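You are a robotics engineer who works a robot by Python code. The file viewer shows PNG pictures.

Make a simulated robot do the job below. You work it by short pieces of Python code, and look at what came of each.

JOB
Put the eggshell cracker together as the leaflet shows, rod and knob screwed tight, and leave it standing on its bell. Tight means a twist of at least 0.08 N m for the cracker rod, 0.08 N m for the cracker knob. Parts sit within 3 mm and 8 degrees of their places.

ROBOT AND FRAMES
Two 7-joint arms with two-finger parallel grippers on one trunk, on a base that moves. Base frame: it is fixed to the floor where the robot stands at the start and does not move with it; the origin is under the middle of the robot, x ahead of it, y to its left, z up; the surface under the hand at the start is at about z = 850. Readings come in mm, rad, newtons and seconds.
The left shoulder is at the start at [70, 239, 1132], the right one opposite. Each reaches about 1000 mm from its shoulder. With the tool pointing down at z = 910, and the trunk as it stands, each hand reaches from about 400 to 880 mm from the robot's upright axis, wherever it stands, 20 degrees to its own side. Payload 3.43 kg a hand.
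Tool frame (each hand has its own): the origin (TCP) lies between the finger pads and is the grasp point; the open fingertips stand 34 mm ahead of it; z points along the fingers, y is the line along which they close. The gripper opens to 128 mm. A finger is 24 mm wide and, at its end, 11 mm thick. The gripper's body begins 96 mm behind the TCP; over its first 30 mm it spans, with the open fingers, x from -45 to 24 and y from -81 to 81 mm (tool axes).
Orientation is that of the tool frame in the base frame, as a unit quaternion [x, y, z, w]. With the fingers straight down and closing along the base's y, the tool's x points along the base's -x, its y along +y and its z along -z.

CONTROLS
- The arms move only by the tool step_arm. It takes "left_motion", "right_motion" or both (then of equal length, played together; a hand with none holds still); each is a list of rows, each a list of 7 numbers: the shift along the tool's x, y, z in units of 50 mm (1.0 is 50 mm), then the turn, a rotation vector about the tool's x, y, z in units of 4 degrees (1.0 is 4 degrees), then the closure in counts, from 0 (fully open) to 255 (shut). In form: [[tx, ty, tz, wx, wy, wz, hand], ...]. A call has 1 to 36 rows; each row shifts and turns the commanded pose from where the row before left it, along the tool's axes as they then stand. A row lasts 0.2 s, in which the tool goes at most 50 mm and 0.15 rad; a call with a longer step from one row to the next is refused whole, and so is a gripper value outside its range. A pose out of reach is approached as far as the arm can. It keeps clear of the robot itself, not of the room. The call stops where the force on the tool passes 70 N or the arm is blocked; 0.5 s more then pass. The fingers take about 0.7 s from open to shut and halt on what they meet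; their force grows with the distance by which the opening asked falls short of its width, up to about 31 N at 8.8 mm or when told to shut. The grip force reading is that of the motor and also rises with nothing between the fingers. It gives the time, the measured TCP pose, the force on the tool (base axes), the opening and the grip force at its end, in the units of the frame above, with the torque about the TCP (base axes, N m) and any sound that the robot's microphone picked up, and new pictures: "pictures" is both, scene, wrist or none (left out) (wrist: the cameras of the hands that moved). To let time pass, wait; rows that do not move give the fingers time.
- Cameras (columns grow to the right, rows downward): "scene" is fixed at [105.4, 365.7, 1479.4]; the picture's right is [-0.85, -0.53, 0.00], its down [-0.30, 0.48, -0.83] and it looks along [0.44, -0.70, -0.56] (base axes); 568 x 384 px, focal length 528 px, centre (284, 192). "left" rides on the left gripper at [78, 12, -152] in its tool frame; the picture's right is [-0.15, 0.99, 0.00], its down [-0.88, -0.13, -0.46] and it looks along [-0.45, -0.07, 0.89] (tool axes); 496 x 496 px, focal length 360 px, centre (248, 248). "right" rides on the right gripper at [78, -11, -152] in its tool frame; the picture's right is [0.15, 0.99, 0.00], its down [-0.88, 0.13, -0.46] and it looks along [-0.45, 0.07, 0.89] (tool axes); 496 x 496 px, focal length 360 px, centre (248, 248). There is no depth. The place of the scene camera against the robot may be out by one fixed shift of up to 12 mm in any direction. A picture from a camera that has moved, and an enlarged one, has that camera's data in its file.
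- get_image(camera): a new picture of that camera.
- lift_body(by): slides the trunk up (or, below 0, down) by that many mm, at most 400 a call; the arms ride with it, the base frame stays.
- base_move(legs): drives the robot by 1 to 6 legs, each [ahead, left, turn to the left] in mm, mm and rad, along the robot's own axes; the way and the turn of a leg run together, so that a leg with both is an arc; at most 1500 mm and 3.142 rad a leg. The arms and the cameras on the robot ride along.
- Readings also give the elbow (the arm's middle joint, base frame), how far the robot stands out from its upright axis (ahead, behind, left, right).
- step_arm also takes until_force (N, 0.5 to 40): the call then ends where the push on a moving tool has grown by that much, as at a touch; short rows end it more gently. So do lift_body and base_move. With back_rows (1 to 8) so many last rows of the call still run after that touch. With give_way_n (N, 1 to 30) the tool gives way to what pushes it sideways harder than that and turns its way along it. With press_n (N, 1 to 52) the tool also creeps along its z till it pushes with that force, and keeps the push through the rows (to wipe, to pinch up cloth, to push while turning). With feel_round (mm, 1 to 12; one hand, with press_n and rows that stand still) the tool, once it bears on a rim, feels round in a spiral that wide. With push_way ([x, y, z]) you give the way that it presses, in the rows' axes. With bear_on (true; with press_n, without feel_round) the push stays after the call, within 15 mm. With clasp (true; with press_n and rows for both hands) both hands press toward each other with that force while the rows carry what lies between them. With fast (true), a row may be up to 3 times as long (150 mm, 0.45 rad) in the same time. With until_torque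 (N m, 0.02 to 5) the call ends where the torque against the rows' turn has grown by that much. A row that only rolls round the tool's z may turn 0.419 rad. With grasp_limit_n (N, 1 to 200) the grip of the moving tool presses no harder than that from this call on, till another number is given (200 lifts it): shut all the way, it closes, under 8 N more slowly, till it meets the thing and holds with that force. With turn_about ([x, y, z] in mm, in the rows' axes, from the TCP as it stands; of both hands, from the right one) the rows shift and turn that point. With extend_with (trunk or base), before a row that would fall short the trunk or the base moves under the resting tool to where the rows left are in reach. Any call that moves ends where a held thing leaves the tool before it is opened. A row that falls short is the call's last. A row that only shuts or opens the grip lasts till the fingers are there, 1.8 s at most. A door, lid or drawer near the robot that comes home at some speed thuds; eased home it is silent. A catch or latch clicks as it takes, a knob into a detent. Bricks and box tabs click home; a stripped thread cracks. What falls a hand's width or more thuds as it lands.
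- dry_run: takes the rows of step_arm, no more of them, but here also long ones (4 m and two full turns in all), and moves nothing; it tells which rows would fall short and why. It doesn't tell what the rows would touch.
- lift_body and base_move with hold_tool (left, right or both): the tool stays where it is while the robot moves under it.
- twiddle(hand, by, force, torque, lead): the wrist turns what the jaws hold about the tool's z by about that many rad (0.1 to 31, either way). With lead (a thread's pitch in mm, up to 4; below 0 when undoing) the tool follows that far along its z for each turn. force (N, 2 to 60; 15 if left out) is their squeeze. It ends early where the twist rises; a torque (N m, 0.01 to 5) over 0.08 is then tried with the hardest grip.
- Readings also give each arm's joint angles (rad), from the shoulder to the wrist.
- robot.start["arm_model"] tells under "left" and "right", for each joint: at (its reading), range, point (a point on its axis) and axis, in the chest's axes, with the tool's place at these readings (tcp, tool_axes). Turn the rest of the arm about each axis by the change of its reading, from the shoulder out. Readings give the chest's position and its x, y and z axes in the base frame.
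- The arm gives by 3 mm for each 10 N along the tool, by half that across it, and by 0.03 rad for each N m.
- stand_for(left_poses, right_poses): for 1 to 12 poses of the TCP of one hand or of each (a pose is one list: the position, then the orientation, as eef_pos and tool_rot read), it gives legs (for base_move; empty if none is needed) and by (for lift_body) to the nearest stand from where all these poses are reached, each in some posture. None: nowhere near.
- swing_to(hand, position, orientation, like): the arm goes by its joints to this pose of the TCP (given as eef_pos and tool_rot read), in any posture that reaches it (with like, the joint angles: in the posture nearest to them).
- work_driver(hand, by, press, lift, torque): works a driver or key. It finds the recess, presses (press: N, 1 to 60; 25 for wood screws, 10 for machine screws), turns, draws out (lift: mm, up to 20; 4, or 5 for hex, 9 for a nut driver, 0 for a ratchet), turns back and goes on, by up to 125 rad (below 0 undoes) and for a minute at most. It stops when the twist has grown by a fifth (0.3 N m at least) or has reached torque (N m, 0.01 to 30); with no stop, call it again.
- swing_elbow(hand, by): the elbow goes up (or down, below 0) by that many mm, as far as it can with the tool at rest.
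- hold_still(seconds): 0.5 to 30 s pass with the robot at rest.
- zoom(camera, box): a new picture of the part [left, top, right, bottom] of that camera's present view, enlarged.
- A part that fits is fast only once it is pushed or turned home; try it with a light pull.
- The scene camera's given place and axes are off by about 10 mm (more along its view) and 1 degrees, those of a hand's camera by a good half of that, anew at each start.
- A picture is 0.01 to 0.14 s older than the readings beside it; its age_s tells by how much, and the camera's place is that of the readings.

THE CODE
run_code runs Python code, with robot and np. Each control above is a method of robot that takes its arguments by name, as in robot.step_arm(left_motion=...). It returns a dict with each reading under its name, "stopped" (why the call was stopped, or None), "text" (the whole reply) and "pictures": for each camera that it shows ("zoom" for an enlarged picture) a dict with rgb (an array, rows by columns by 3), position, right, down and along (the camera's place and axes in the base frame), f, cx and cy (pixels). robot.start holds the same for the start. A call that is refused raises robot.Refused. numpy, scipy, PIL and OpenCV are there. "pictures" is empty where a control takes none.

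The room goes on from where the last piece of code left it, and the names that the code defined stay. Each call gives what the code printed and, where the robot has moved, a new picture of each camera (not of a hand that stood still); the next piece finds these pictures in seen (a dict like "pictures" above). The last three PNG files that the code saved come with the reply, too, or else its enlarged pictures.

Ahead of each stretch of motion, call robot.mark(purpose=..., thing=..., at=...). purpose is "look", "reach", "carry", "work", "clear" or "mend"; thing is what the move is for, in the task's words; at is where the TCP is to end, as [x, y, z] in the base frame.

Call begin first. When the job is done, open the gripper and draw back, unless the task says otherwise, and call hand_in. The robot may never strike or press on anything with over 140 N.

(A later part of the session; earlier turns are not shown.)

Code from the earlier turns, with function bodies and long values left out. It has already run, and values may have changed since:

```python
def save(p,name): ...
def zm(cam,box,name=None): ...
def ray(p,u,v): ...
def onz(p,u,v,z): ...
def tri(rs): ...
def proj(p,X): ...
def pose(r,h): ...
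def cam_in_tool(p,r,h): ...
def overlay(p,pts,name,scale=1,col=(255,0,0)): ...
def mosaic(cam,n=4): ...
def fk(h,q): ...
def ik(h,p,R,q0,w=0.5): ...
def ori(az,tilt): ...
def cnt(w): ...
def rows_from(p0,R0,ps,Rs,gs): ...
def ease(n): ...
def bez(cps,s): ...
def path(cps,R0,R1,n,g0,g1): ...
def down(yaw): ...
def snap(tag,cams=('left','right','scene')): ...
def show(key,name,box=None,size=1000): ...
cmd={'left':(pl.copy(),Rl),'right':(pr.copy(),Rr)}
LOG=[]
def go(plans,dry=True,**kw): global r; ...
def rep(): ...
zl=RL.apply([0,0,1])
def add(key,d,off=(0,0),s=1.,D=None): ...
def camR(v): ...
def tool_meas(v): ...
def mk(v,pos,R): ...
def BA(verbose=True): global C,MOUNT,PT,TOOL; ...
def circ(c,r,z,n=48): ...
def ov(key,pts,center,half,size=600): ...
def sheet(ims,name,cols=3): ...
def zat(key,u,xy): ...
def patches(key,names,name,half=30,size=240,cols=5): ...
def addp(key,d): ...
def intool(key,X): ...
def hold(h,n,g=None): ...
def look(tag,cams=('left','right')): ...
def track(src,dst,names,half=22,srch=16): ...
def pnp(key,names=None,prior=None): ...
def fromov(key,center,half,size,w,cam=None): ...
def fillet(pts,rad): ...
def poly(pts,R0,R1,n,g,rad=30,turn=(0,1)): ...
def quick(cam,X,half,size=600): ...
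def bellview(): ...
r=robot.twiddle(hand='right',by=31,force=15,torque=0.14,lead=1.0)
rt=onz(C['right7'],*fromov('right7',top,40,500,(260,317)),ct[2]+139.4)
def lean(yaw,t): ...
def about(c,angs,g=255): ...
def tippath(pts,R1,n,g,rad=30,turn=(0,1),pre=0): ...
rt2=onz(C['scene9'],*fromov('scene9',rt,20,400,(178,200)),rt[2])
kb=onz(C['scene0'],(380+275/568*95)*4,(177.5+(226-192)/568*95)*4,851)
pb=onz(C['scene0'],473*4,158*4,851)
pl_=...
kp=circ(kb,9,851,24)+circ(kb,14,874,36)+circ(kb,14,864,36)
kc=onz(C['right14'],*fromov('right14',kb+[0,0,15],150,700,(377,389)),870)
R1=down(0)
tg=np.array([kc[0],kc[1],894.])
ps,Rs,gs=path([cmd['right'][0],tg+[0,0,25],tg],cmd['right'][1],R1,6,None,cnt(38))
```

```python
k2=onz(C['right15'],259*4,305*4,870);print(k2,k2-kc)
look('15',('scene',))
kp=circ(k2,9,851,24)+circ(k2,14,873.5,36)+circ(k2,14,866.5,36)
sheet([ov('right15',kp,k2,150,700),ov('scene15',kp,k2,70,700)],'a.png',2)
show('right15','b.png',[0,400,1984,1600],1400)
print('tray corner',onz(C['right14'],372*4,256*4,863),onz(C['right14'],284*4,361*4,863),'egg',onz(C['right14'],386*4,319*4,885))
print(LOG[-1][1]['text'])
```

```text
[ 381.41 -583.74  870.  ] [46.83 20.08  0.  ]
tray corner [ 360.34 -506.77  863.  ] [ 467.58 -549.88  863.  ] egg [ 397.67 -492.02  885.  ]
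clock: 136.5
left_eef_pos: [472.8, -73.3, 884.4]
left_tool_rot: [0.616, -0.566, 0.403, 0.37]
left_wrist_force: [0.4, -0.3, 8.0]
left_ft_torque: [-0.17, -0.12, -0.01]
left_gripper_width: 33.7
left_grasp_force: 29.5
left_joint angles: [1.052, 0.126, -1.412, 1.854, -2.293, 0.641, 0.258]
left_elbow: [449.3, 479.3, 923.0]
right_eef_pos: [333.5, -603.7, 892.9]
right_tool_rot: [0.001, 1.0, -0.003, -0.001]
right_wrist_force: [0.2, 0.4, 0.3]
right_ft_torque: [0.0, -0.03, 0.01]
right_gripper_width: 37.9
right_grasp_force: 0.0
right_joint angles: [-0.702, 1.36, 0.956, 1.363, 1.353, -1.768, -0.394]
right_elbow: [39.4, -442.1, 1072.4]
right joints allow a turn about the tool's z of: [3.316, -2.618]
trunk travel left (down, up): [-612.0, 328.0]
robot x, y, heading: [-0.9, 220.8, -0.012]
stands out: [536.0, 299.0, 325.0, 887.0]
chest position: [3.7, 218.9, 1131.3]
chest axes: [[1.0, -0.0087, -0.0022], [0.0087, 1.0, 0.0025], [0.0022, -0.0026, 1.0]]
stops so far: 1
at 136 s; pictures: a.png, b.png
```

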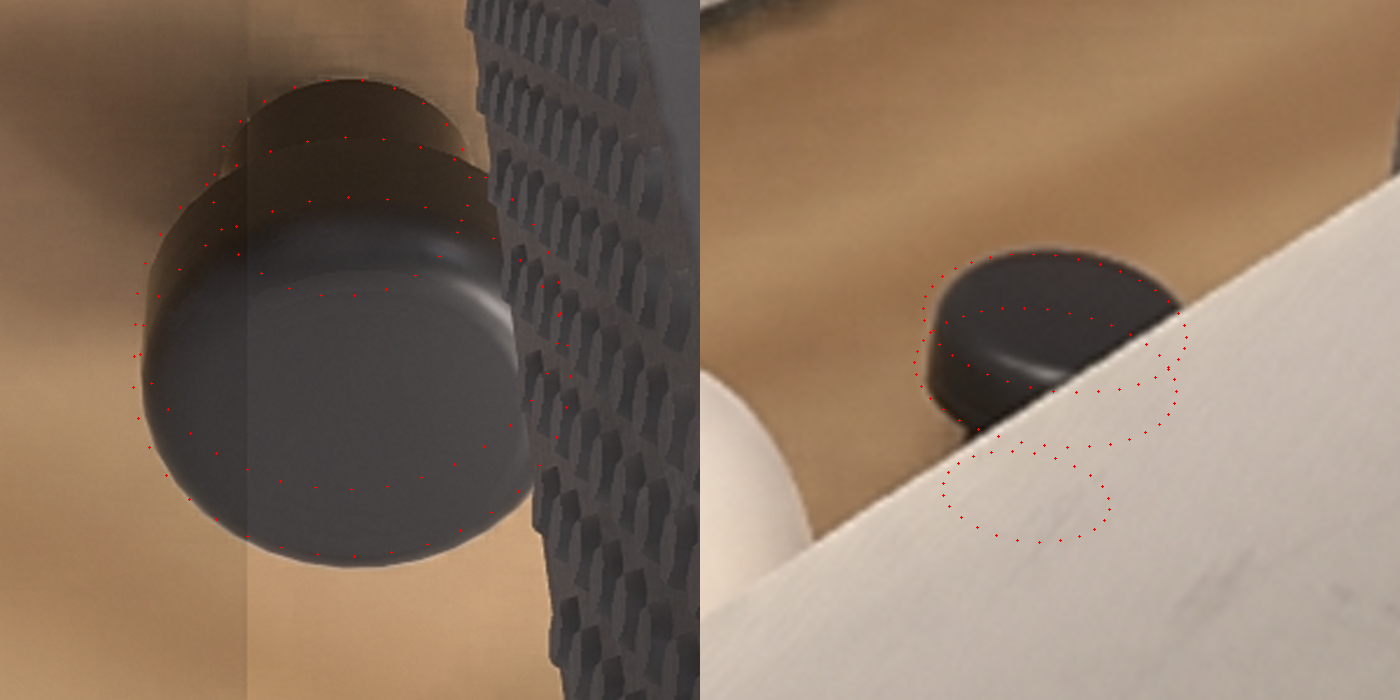

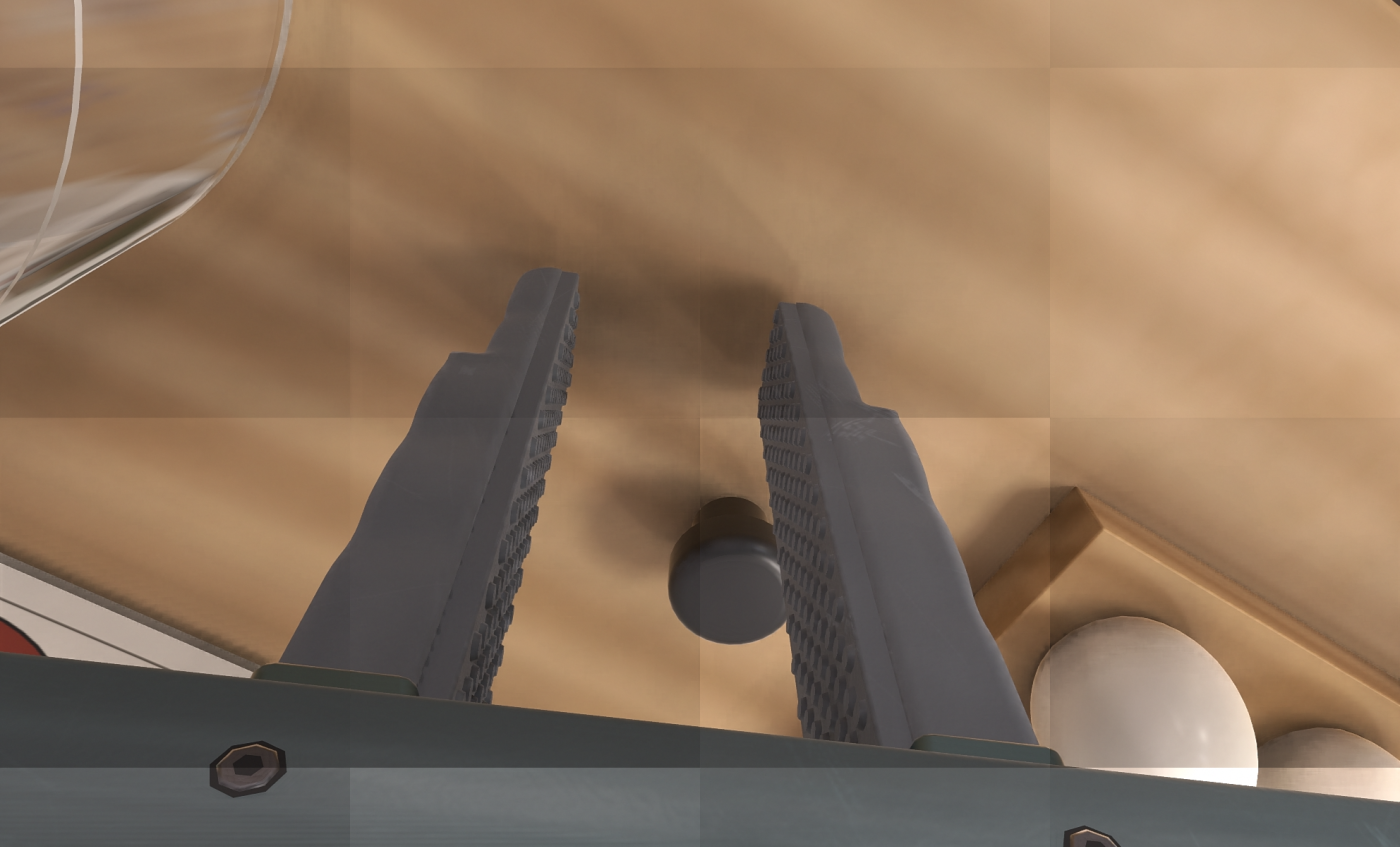

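```python
k2=onz(C['right15'],*fromov('right15',k2,150,700,(355,354)),870);print(k2)
cmd['right']=(TOOL['right15'][0],down(0));p0=cmd['right'][0]
tg=np.array([k2[0],k2[1],894.])
pl_=path([p0,[p0[0]+2,k2[1],898],[p0[0]+10,k2[1],898],tg],R1,R1,8,None,cnt(42))
print([(k2-p)[:2].round() for p in pl_[0]])
robot.mark(purpose='mend',thing='cracker knob',at=tg.tolist())
go({'right':pl_})
look('16',('right',))
sheet([ov('right16',circ(k2,14,873.5,36)+circ(k2,14,866.5,36),k2,200,700)],'a.png',1);print(intool('right16',k2))
```

```text
[ 381.68 -583.36  870.  ]
[array([48., 17.]), array([47., 12.]), array([42.,  5.]), array([30.,  1.]), array([17.,  0.]), array([8., 0.]), array([2., 0.]), array([0., 0.])]
left [472.8 -73.3 884.4] err [-0.8 -0.7  3.5] [-0.64 -0.27 -0.23] F [0.3, -1.2, 8.7] T [-0.15, -0.13, 0.03] w 33.7 g 30.2 q [1.051, 0.124, -1.412, 1.854, -2.295, 0.641, 0.258] el [449.3, 479.3, 923.0]
right [ 383.8 -582.9  892.6] err [ 2.12  0.46 -1.4 ] [-0.23  0.23 -0.11] F [-0.3, 0.1, 0.7] T [-0.02, 0.01, -0.03] w 42.0 g 0.0 q [-0.693, 1.477, 0.805, 1.34, 1.47, -1.66, -0.307] el [70.5, -446.7, 1102.3]
['clock: 138.4', "right joints allow a turn about the tool's z of: [3.316, -2.618]", 'trunk travel left (down, up): [-612.0, 328.0]', 'chest position: [3.9, 219.0, 1131.3]', 'stops so far: 1']
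right [  79.09  -11.27 -153.94]
[ 1.75 -0.35 23.45]
at 138 s; pictures: scene, right, a.png
```

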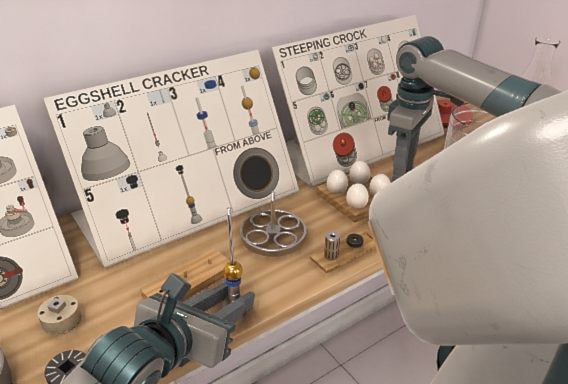

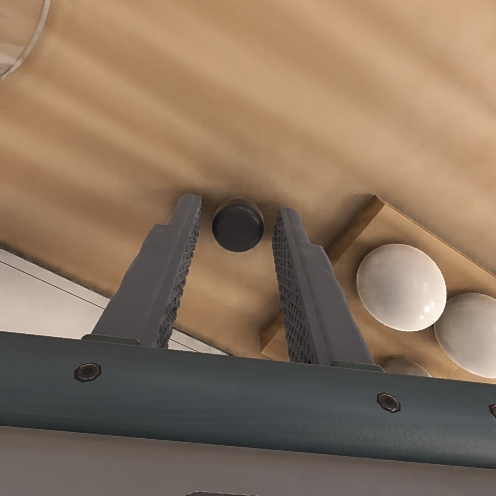

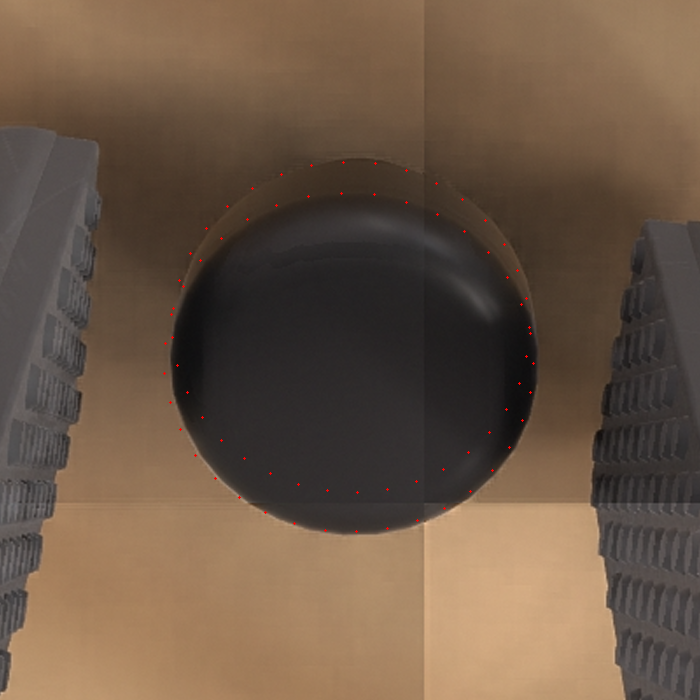

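```python
cmd['right']=(TOOL['right16'][0],down(0));p0,R0=cmd['right'];p1=p0+R0.apply([1.9,0,0])
robot.mark(purpose='reach',thing='cracker knob',at=p1.tolist())
go({'right':([p1]*4,[R0]*4,[cnt(40),cnt(34),255,255])},dry=False)
if 24<r['right_gripper_width']<30:
    pl_=tippath([[p1[0],p1[1],955],[455,-190,1082],[rt2[0],rt2[1],1079],[rt2[0],rt2[1],1066]],down(35),24,255,rad=50,turn=(0.1,0.95))
    robot.mark(purpose='carry',thing='cracker knob',at=pl_[0][-1].tolist())
    if go({'right':pl_}) is not None:
        look('17',('right','scene'))
        patches('right17',['peg','A','B','C','LF2','LF3','LF1'],'b.png')
        t,R=TOOL['right17'];rc=t+R.apply([0,0,23.5])
        kp=circ(rc,14,rc[2]+3.5)+circ(rc,14,rc[2]-3.5)+circ(rc,9,rc[2]-19,24)
        sheet([ov('right17',kp,rc-[0,0,20],190,700),ov('scene17',circ(rt2,3,rt[2]-9,12)+kp,rt2+[0,0,10],80,700)],'a.png',2)
```

```text
left [472.8 -73.3 884.4] err [-0.8 -0.7  3.5] [-0.64 -0.27 -0.23] F [0.2, -0.3, 7.8] T [-0.18, -0.08, 0.03] w 33.7 g 29.9 q [1.052, 0.124, -1.412, 1.854, -2.295, 0.641, 0.258] el [449.3, 479.3, 923.0]
right [ 383.  -584.2  893.3] err [ 1.4  -1.27 -0.15] [-0.11  0.23 -0.11] F [1.0, -0.6, -0.5] T [-0.03, 0.01, 0.02] w 26.0 g 30.7 q [-0.691, 1.475, 0.805, 1.339, 1.468, -1.662, -0.309] el [73.0, -445.2, 1104.6]
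['clock: 139.7', "right joints allow a turn about the tool's z of: [3.316, -2.618]", 'trunk travel left (down, up): [-612.0, 328.0]', 'chest position: [3.9, 219.0, 1131.3]', 'stops so far: 1']
left [472.7 -73.3 884.4] err [-0.9 -0.7  3.5] [-0.64 -0.27 -0.23] F [0.6, 0.2, 9.0] T [-0.18, -0.12, 0.05] w 33.7 g 29.6 q [1.052, 0.122, -1.41, 1.854, -2.297, 0.644, 0.262] el [446.7, 476.2, 922.8]
right [ 478.   -90.9 1097.4] err [ 2.06 -0.03 -2.6 ] [ 0.07  0.14 -0.2 ] F [-0.7, 1.3, -0.4] T [-0.04, 0.01, -0.03] w 26.0 g 31.2 q [-0.733, 2.194, 1.075, 2.053, 2.073, -1.56, 0.367] el [259.8, -351.3, 1322.3]
['clock: 145.0', "right joints allow a turn about the tool's z of: [2.967, -3.491]", 'trunk travel left (down, up): [-612.0, 328.0]', 'chest position: [4.0, 219.8, 1131.4]', 'stops so far: 1']
right [  78.5    -9.25 -152.82]
at 145 s; pictures: scene, right, b.png, a.png
```

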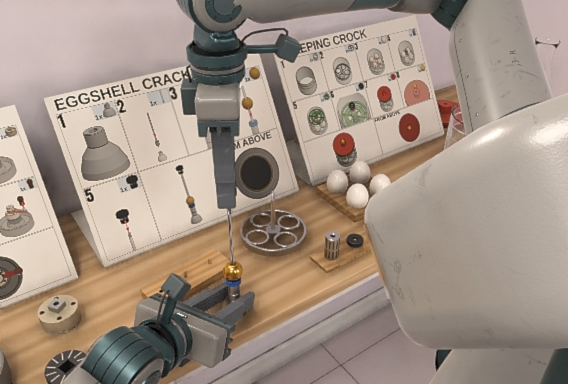

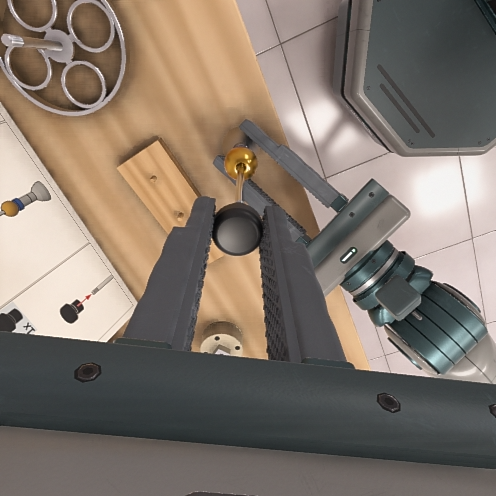

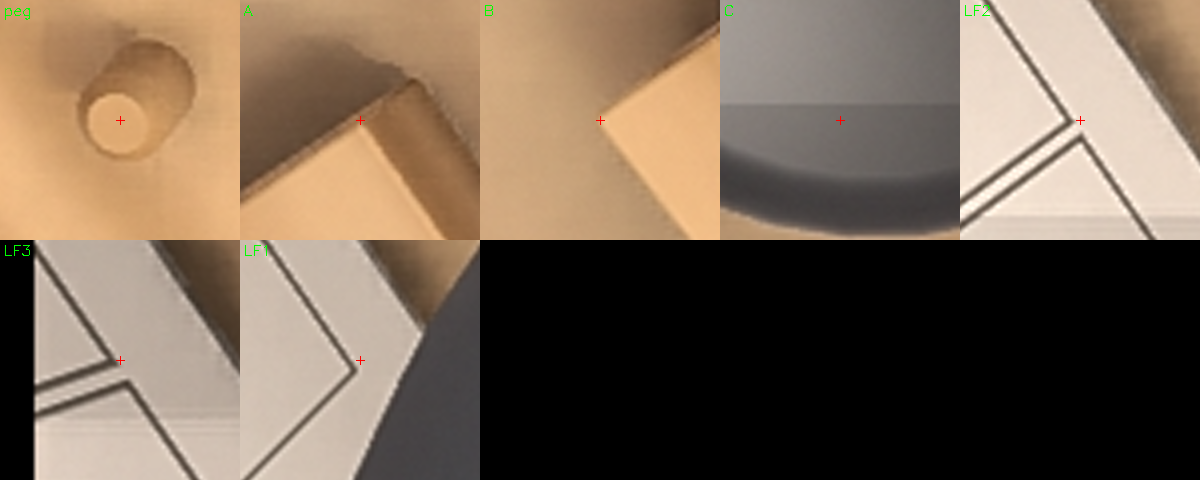

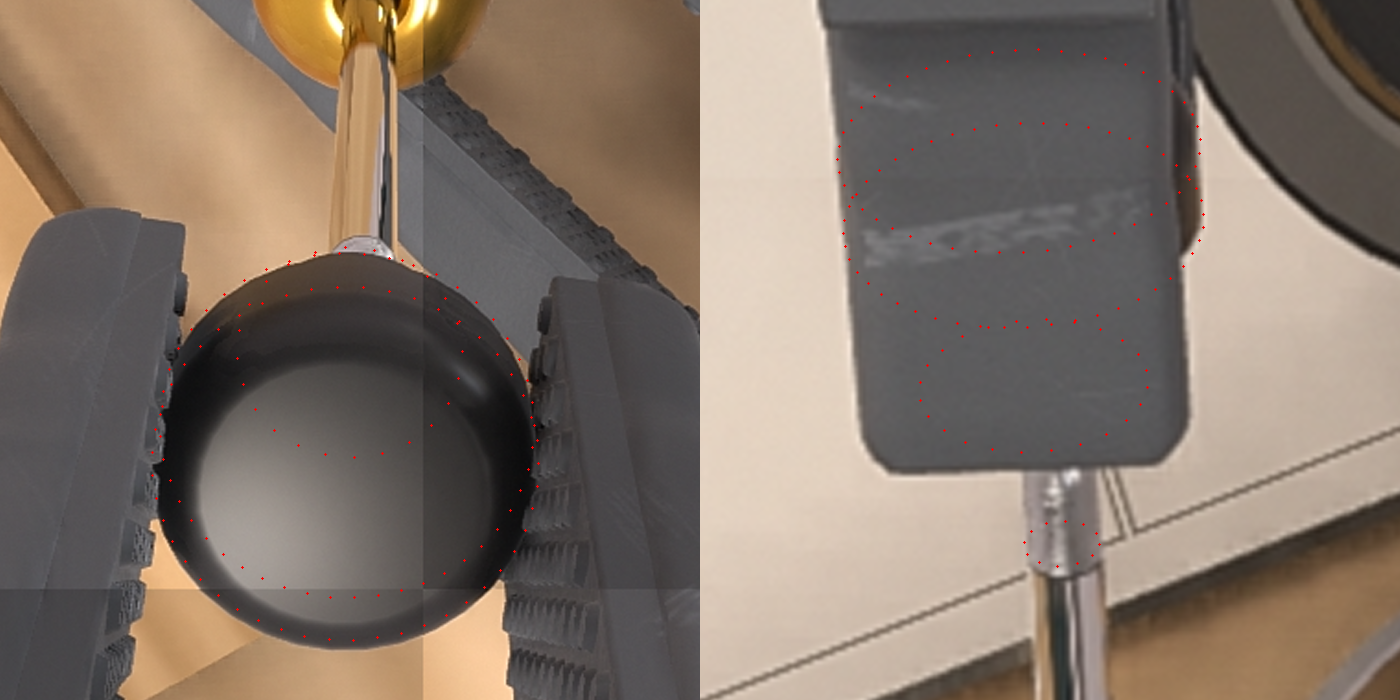

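```python
u_c=fromov('right17',rc-[0,0,20],190,700,(346.5,451));u_rod=fromov('right17',rc-[0,0,20],190,700,(362.5,268))
addp('right17',dict(peg=(116,123),A=(360,126),B=(598,120),LF2=(1076,129),LF3=(121,372),LF1=(356,371)));pnp('right17')
t,R=TOOL['right17'];kc2=onz(C['right17'],*u_c,t[2]-23.5);print('knob centre',kc2,intool('right17',kc2),np.degrees((R*down(35).inv()).as_rotvec()))
print('rod top',intool('right17',rt2))
th=tri([ray(C['right17'],*u_rod),ray(C['scene17'],*fromov('scene17',rt2+[0,0,10],80,700,(366,555)))]);print('thread foot',th,intool('right17',th[0]))
kp=circ(kc2,14,kc2[2]+3.5)+circ(kc2,14,kc2[2]-3.5)
sheet([ov('scene17',kp+circ(th[0],3,th[0][2],16),rt2+[0,0,10],70,800),ov('right17',kp+circ(th[0],3,th[0][2],16),kc2-[0,0,8],150,800)],'a.png',2)
```

```text
right17 [ 477.23  -90.23 1097.5 ] [-0.1   0.03 -0.09 -0.71  1.18 -0.3 ] res 1.3333969219631097
knob centre [ 477.2   -90.17 1074.  ] [-0.08  0.01 23.5 ] [ 0.01  0.21 -0.21]
rod top [ 1.28  0.1  48.88]
thread foot (array([ 475.39,  -90.64, 1038.86]), [0.002057643563087254, 0.002057643563000733]) [ 1.57  0.58 58.65]
at 145 s; pictures: a.png
```

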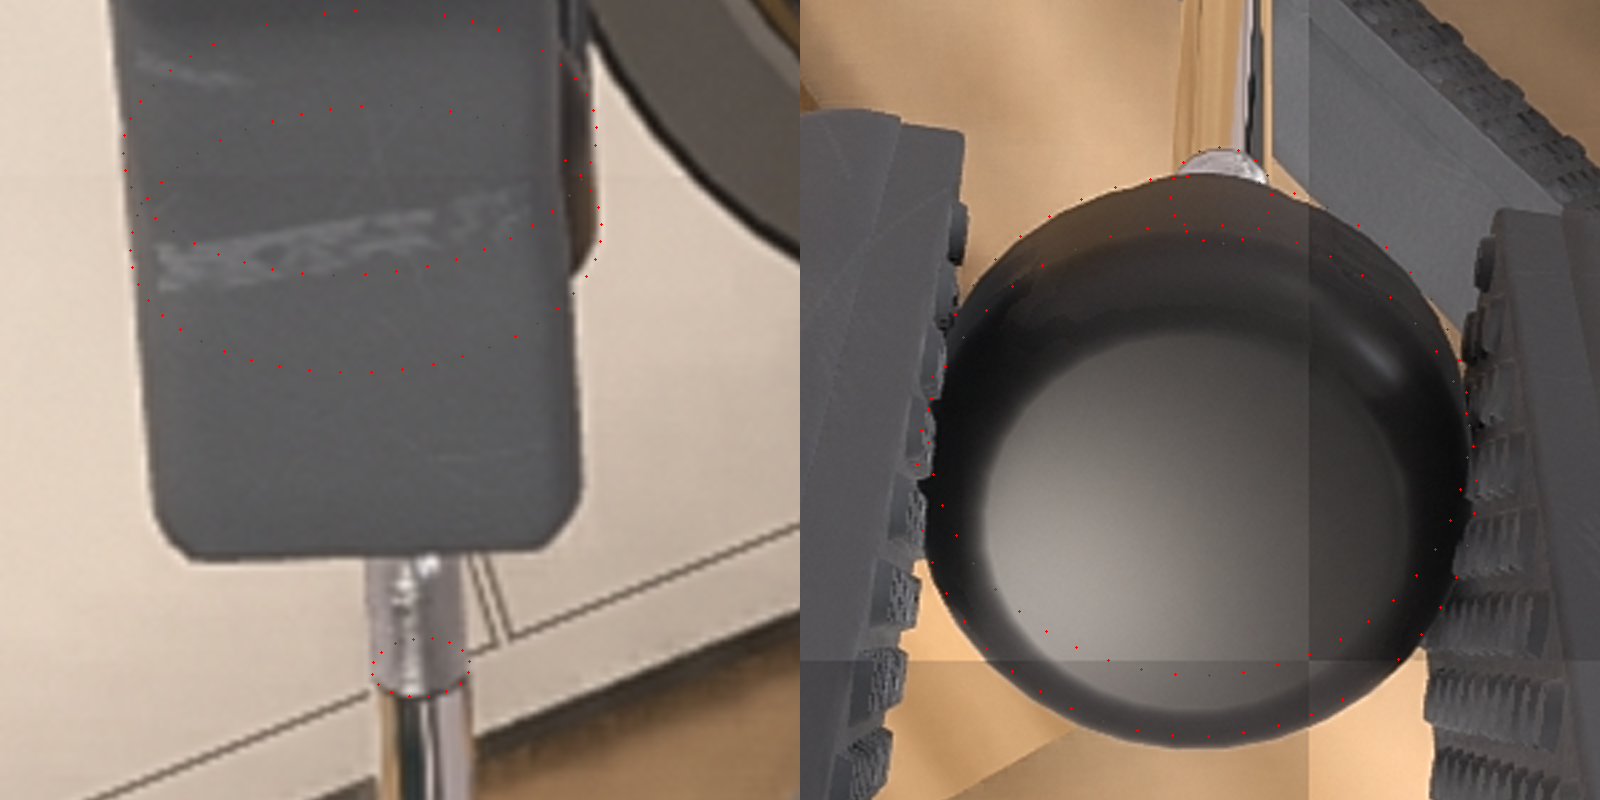

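```python
cmd['right']=TOOL['right17'];p0,R0=cmd['right']
p1=p0+R0.apply([1.8,0.55,0])
robot.mark(purpose='carry',thing='cracker knob',at=(p1-[0,0,11]).tolist())
zs=[1,3,5,6.5,8,9.2,10.4,11.6,12.8,14,15.2,16.4,17.6]
go({'right':([p1-[0,0,z] for z in zs],[down(35)]*len(zs),[255]*len(zs))},dry=False,until_force=3.5)
print('sank',p0[2]-r['right_eef_pos'][2])
sheet([quick('right',rt+[0,0,10],40),quick('scene',rt,20)],'a.png',2)
```

```text
left [472.8 -73.3 884.5] err [-0.8 -0.7  3.6] [-0.58 -0.07 -0.36] F [-0.7, -0.1, 2.2] T [0.0, 0.04, -0.05] w 33.7 g 29.9 q [1.054, 0.122, -1.41, 1.854, -2.292, 0.646, 0.26] el [447.6, 474.5, 926.0]
right [ 475.1  -90.8 1085.2] err [-0.33  0.    5.29] [-0.07 -0.14  0.17] F [-0.3, 0.6, 0.4] T [-0.01, 0.02, 0.02] w 26.0 g 30.8 q [-0.756, 2.18, 1.082, 2.079, 2.047, -1.548, 0.377] el [262.6, -355.4, 1318.4]
['clock: 147.5', "right joints allow a turn about the tool's z of: [2.967, -3.491]", 'trunk travel left (down, up): [-612.0, 328.0]', 'chest position: [4.2, 219.5, 1131.2]', 'stops so far: 1', "stopped in row 10 (right hand): the force on the tool changed by as much as was asked; the commanded pose now lies on the row's line, as far along as the tool got"]
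sank 12.303194882867274
at 148 s; pictures: scene, right, a.png
```

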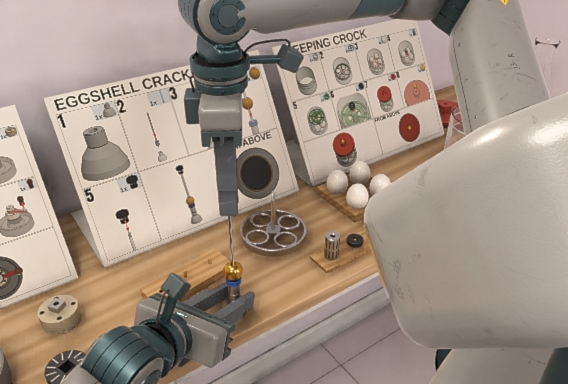

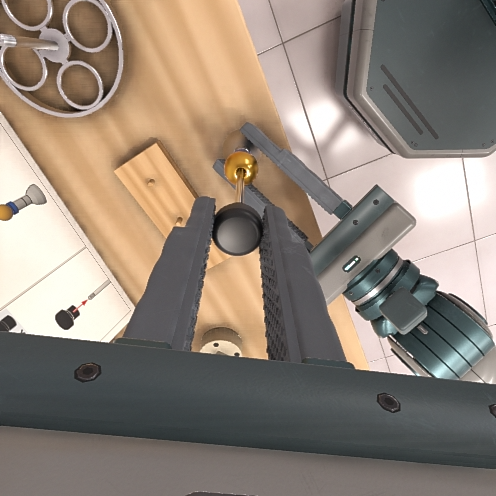

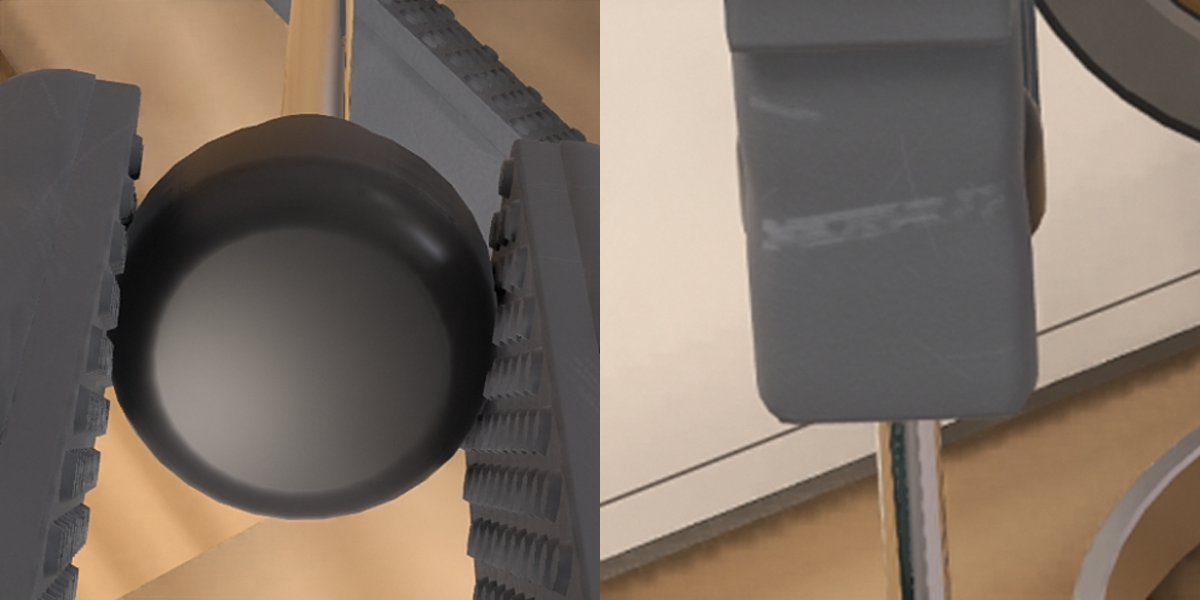

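```python
cmd['left']=pose(r,'left');cmd['right']=(np.r_[cmd['right'][0][:2],1085.3],down(35))
s=ease(12);p0=cmd['right'][0];pl0=cmd['left'][0]
robot.mark(purpose='work',thing='cracker knob',at=(p0-[0,0,4]).tolist())
go({'right':([p0-[0,0,min(1,(i+1)/2)*1.0+0.4*x] for i,x in enumerate(s)],[down(35-140*x) for x in s],[255]*12),
    'left':([pl0-[0,0,min(2.7,0.9*(i+1))] for i in range(12)],[cmd['left'][1]]*12,[255]*12)})
sheet([quick('right',rt+[0,0,10],40),quick('scene',rt,20)]+bellview(),'a.png',2)
```

```text
left [472.8 -73.2 884.4] err [0.  0.1 2.6] [-0.42 -0.22  0.13] F [-2.0, -0.8, 6.0] T [-0.17, -0.05, -0.07] w 33.5 g 30.2 q [1.051, 0.122, -1.41, 1.852, -2.292, 0.637, 0.253] el [447.4, 479.4, 919.9]
right [ 473.8  -91.5 1084. ] err [-1.63 -0.7   0.1 ] [-0.07  0.09 -0.11] F [0.3, 0.6, 2.3] T [0.17, 0.18, 0.0] w 26.0 g 31.7 q [-0.496, 2.316, 0.695, 2.077, 2.166, -1.325, 2.688] el [233.4, -324.1, 1387.7]
['clock: 150.5', "left joints allow a turn about the tool's z of: [4.189, -2.443]", "right joints allow a turn about the tool's z of: [0.524, -5.934]", 'trunk travel left (down, up): [-612.0, 328.0]', 'chest position: [5.1, 219.3, 1130.3]', 'stops so far: 1']
at 151 s; pictures: scene, right, a.png
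```

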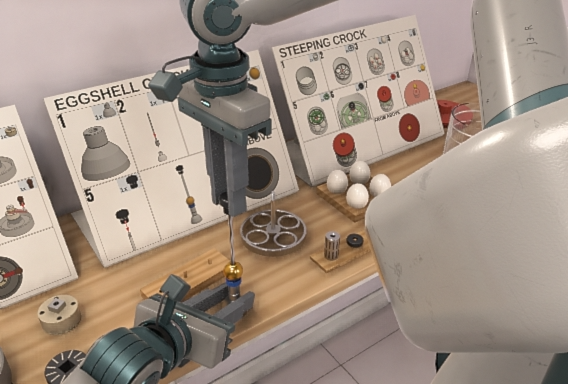

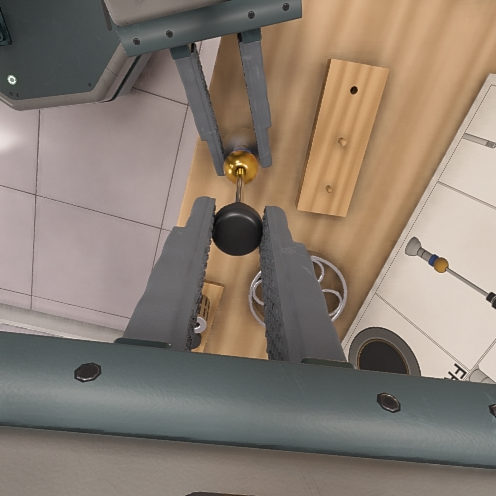

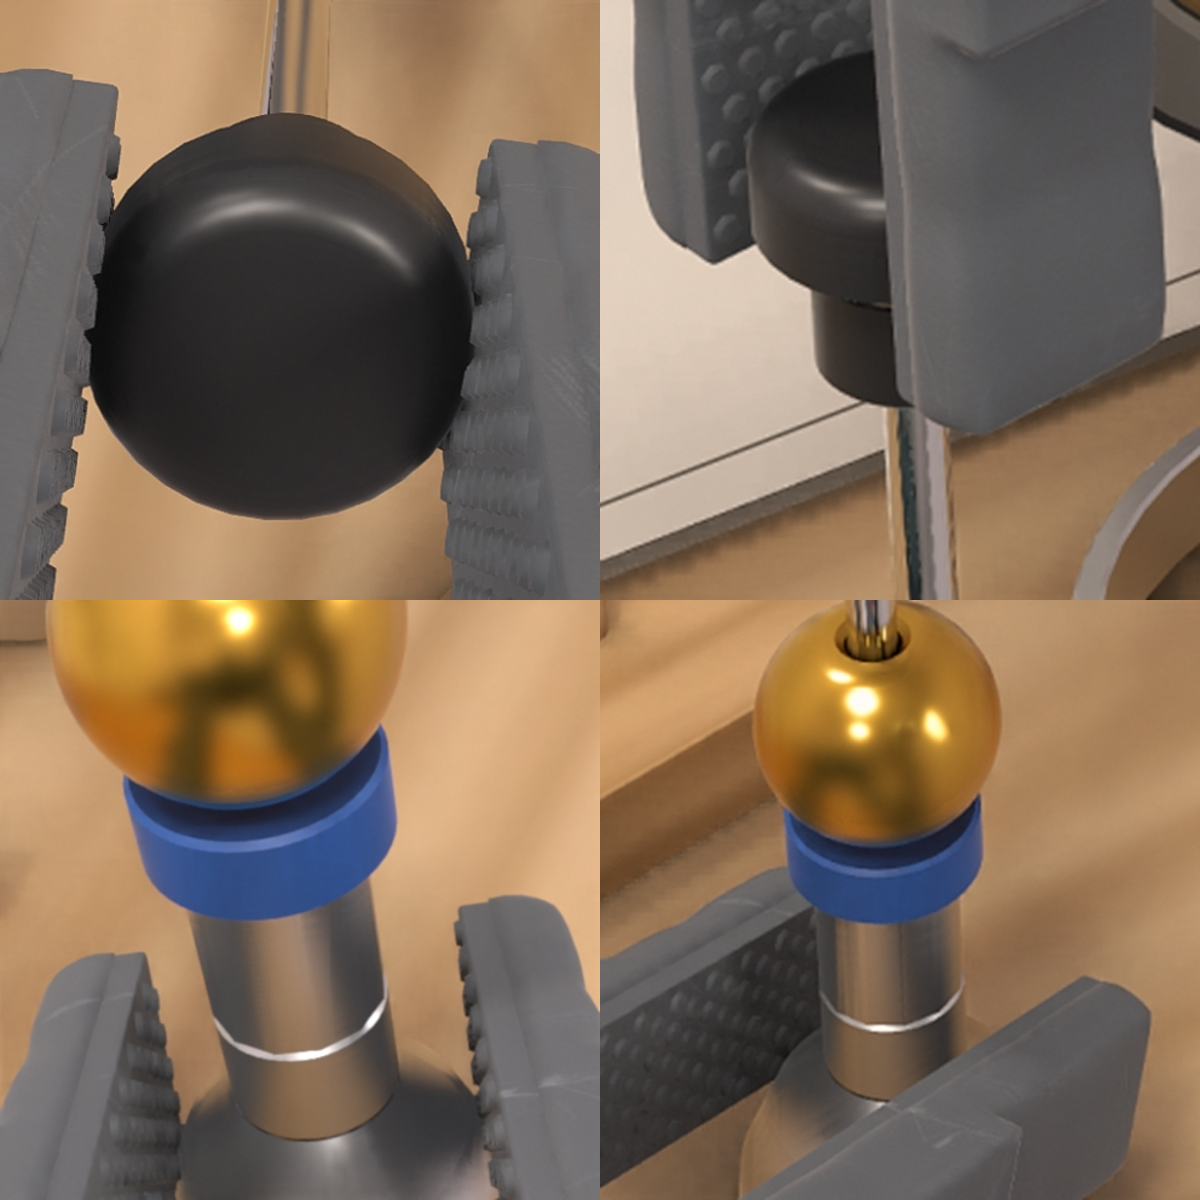

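```python
r=robot.twiddle(hand='right',by=31,force=15,torque=0.13,lead=1.0)
rep()
sheet([quick('right',rt+[0,0,10],40),quick('scene',rt,20)]+bellview(),'a.png',2)
```

```text
left [473.2 -73.4 884.7] err [ 0.4 -0.1  2.9] [-0.46 -0.27  0.07] F [-0.1, -0.5, 9.9] T [-0.18, -0.02, 0.04] w 33.1 g 28.8 q [1.047, 0.122, -1.407, 1.854, -2.299, 0.637, 0.257] el [445.9, 478.1, 919.3]
right [ 475.5  -90.3 1083.2] err [ 0.07  0.5  -0.7 ] [ -0.09   0.12 149.67] F [0.3, -0.7, -0.4] T [0.01, -0.02, -0.02] w 41.7 g 0.0 q [-0.559, 2.274, 0.789, 2.077, 2.124, -1.379, 0.117] el [240.4, -330.5, 1369.6]
['clock: 214.4', 'trunk travel left (down, up): [-611.0, 329.0]', 'chest position: [5.2, 219.0, 1130.4]', 'stops so far: 1', 'fingers rolled: 22.515', 'strokes: 10', 'stopped: the twist at the wrist rose to the torque asked for']
at 214 s; pictures: scene, right, a.png
```

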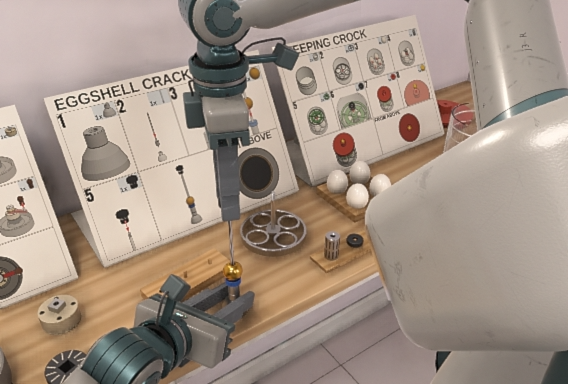

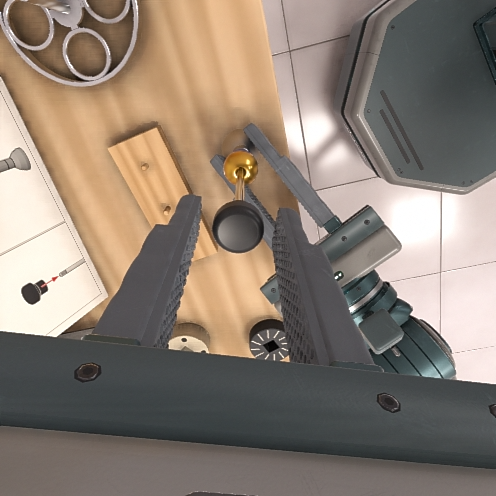

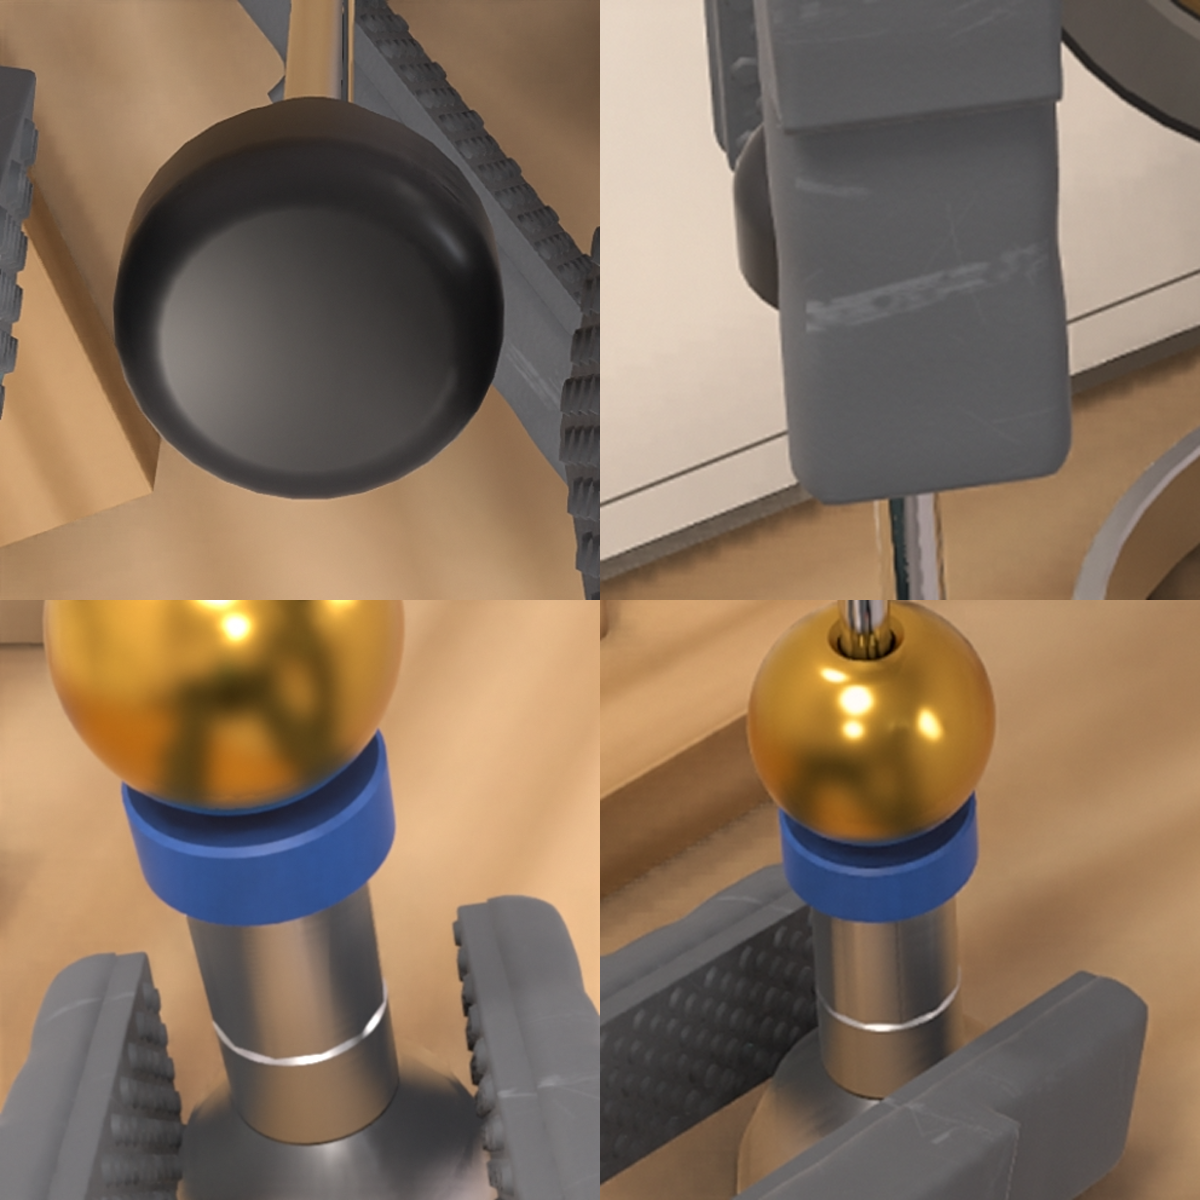

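```python
cmd['right']=pose(r,'right');p0,R0=cmd['right'];pl0,Rl0=cmd['left']
pl1=pl0+[0,0,2.7];n=9
lp=path([pl1,pl1-zl*70,pl1-zl*115+[0,0,20]],Rl0,Rl0,n,cnt(64),0)
rp=path([p0,p0+[0,0,80],p0+[0,-45,105]],R0,R0,n,cnt(60),0)
robot.mark(purpose='clear',thing='eggshell cracker',at=rp[0][-1].tolist())
go({'left':([pl1]*4+lp[0],[Rl0]*4+lp[1],[255]+[cnt(64)]*3+lp[2]),'right':([p0]*4+rp[0],[R0]*4+rp[1],[cnt(42)]+[cnt(60)]*3+rp[2])})
look('18',('scene',))
ax=np.array([475.6,-90.7,0])
pts=circ(ax,21,851,30)+circ(ax,9,889.4,16)+circ(ax,12,909.4,20)+circ(ax,12,917.4,20)+circ(ax,4.5,944.8,12)+circ(ax,9,1038.8,16)+circ(ax,14,1061.3,24)
sheet([ov('scene18',[],ax+[0,0,960],290,900),ov('scene18',pts,ax+[0,0,960],290,900)],'a.png',2)
```

```text
left [465.5  31.1 951.6] err [ 1.78  0.57 -1.5 ] [-0.07  0.02  0.18] F [-0.1, 0.1, -0.1] T [-0.02, 0.01, -0.01] w 126.0 g 0.0 q [1.138, 0.351, -1.326, 2.131, -2.171, 0.719, 0.307] el [454.5, 574.9, 963.3]
right [ 475.1 -135.7 1188. ] err [-0.4 -0.4 -0.2] [-0.06 -0.15  0.11] F [-0.3, 0.5, -0.7] T [0.01, -0.02, -0.03] w 125.1 g 0.0 q [-0.422, 2.248, 0.831, 1.871, 2.234, -1.635, -0.052] el [202.2, -337.2, 1383.1]
['clock: 217.7', "left joints allow a turn about the tool's z of: [4.189, -3.316]", "right joints allow a turn about the tool's z of: [3.316, -3.142]", 'trunk travel left (down, up): [-611.0, 329.0]', 'chest position: [5.1, 220.5, 1130.5]', 'stops so far: 1']
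at 218 s; pictures: scene, right, left, a.png
```

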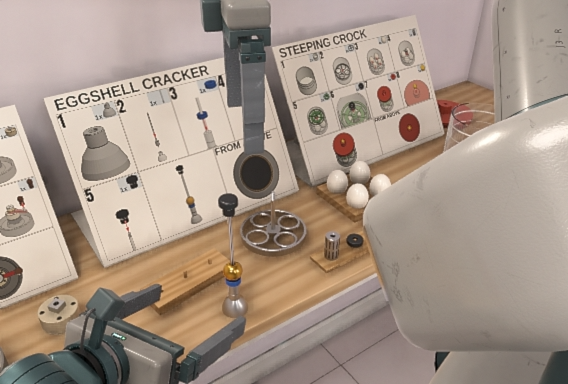

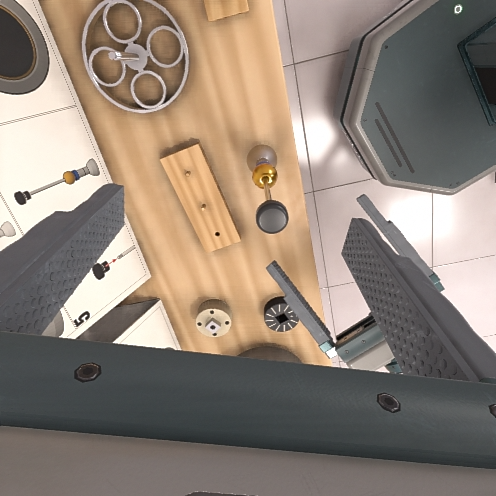

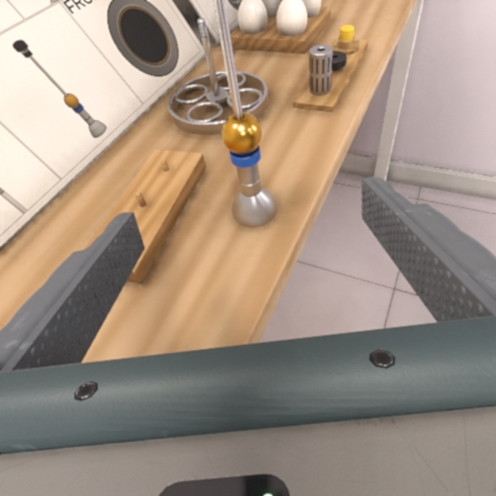

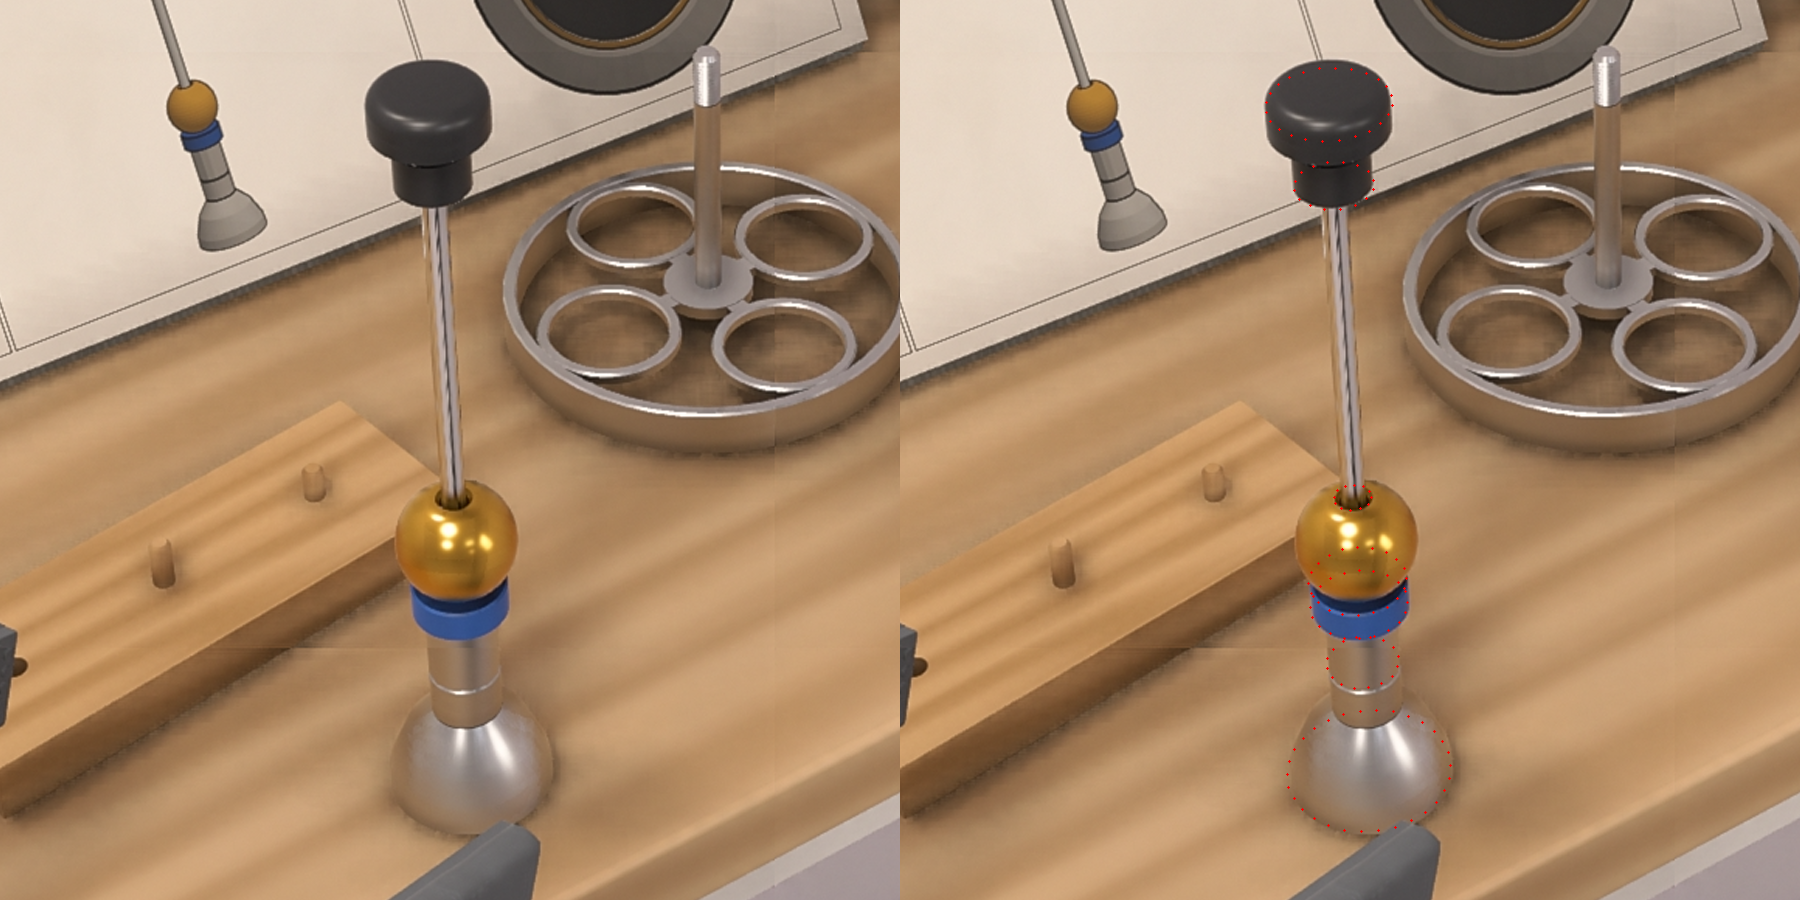

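Request:
hand_in()

```text
Handed in.
```

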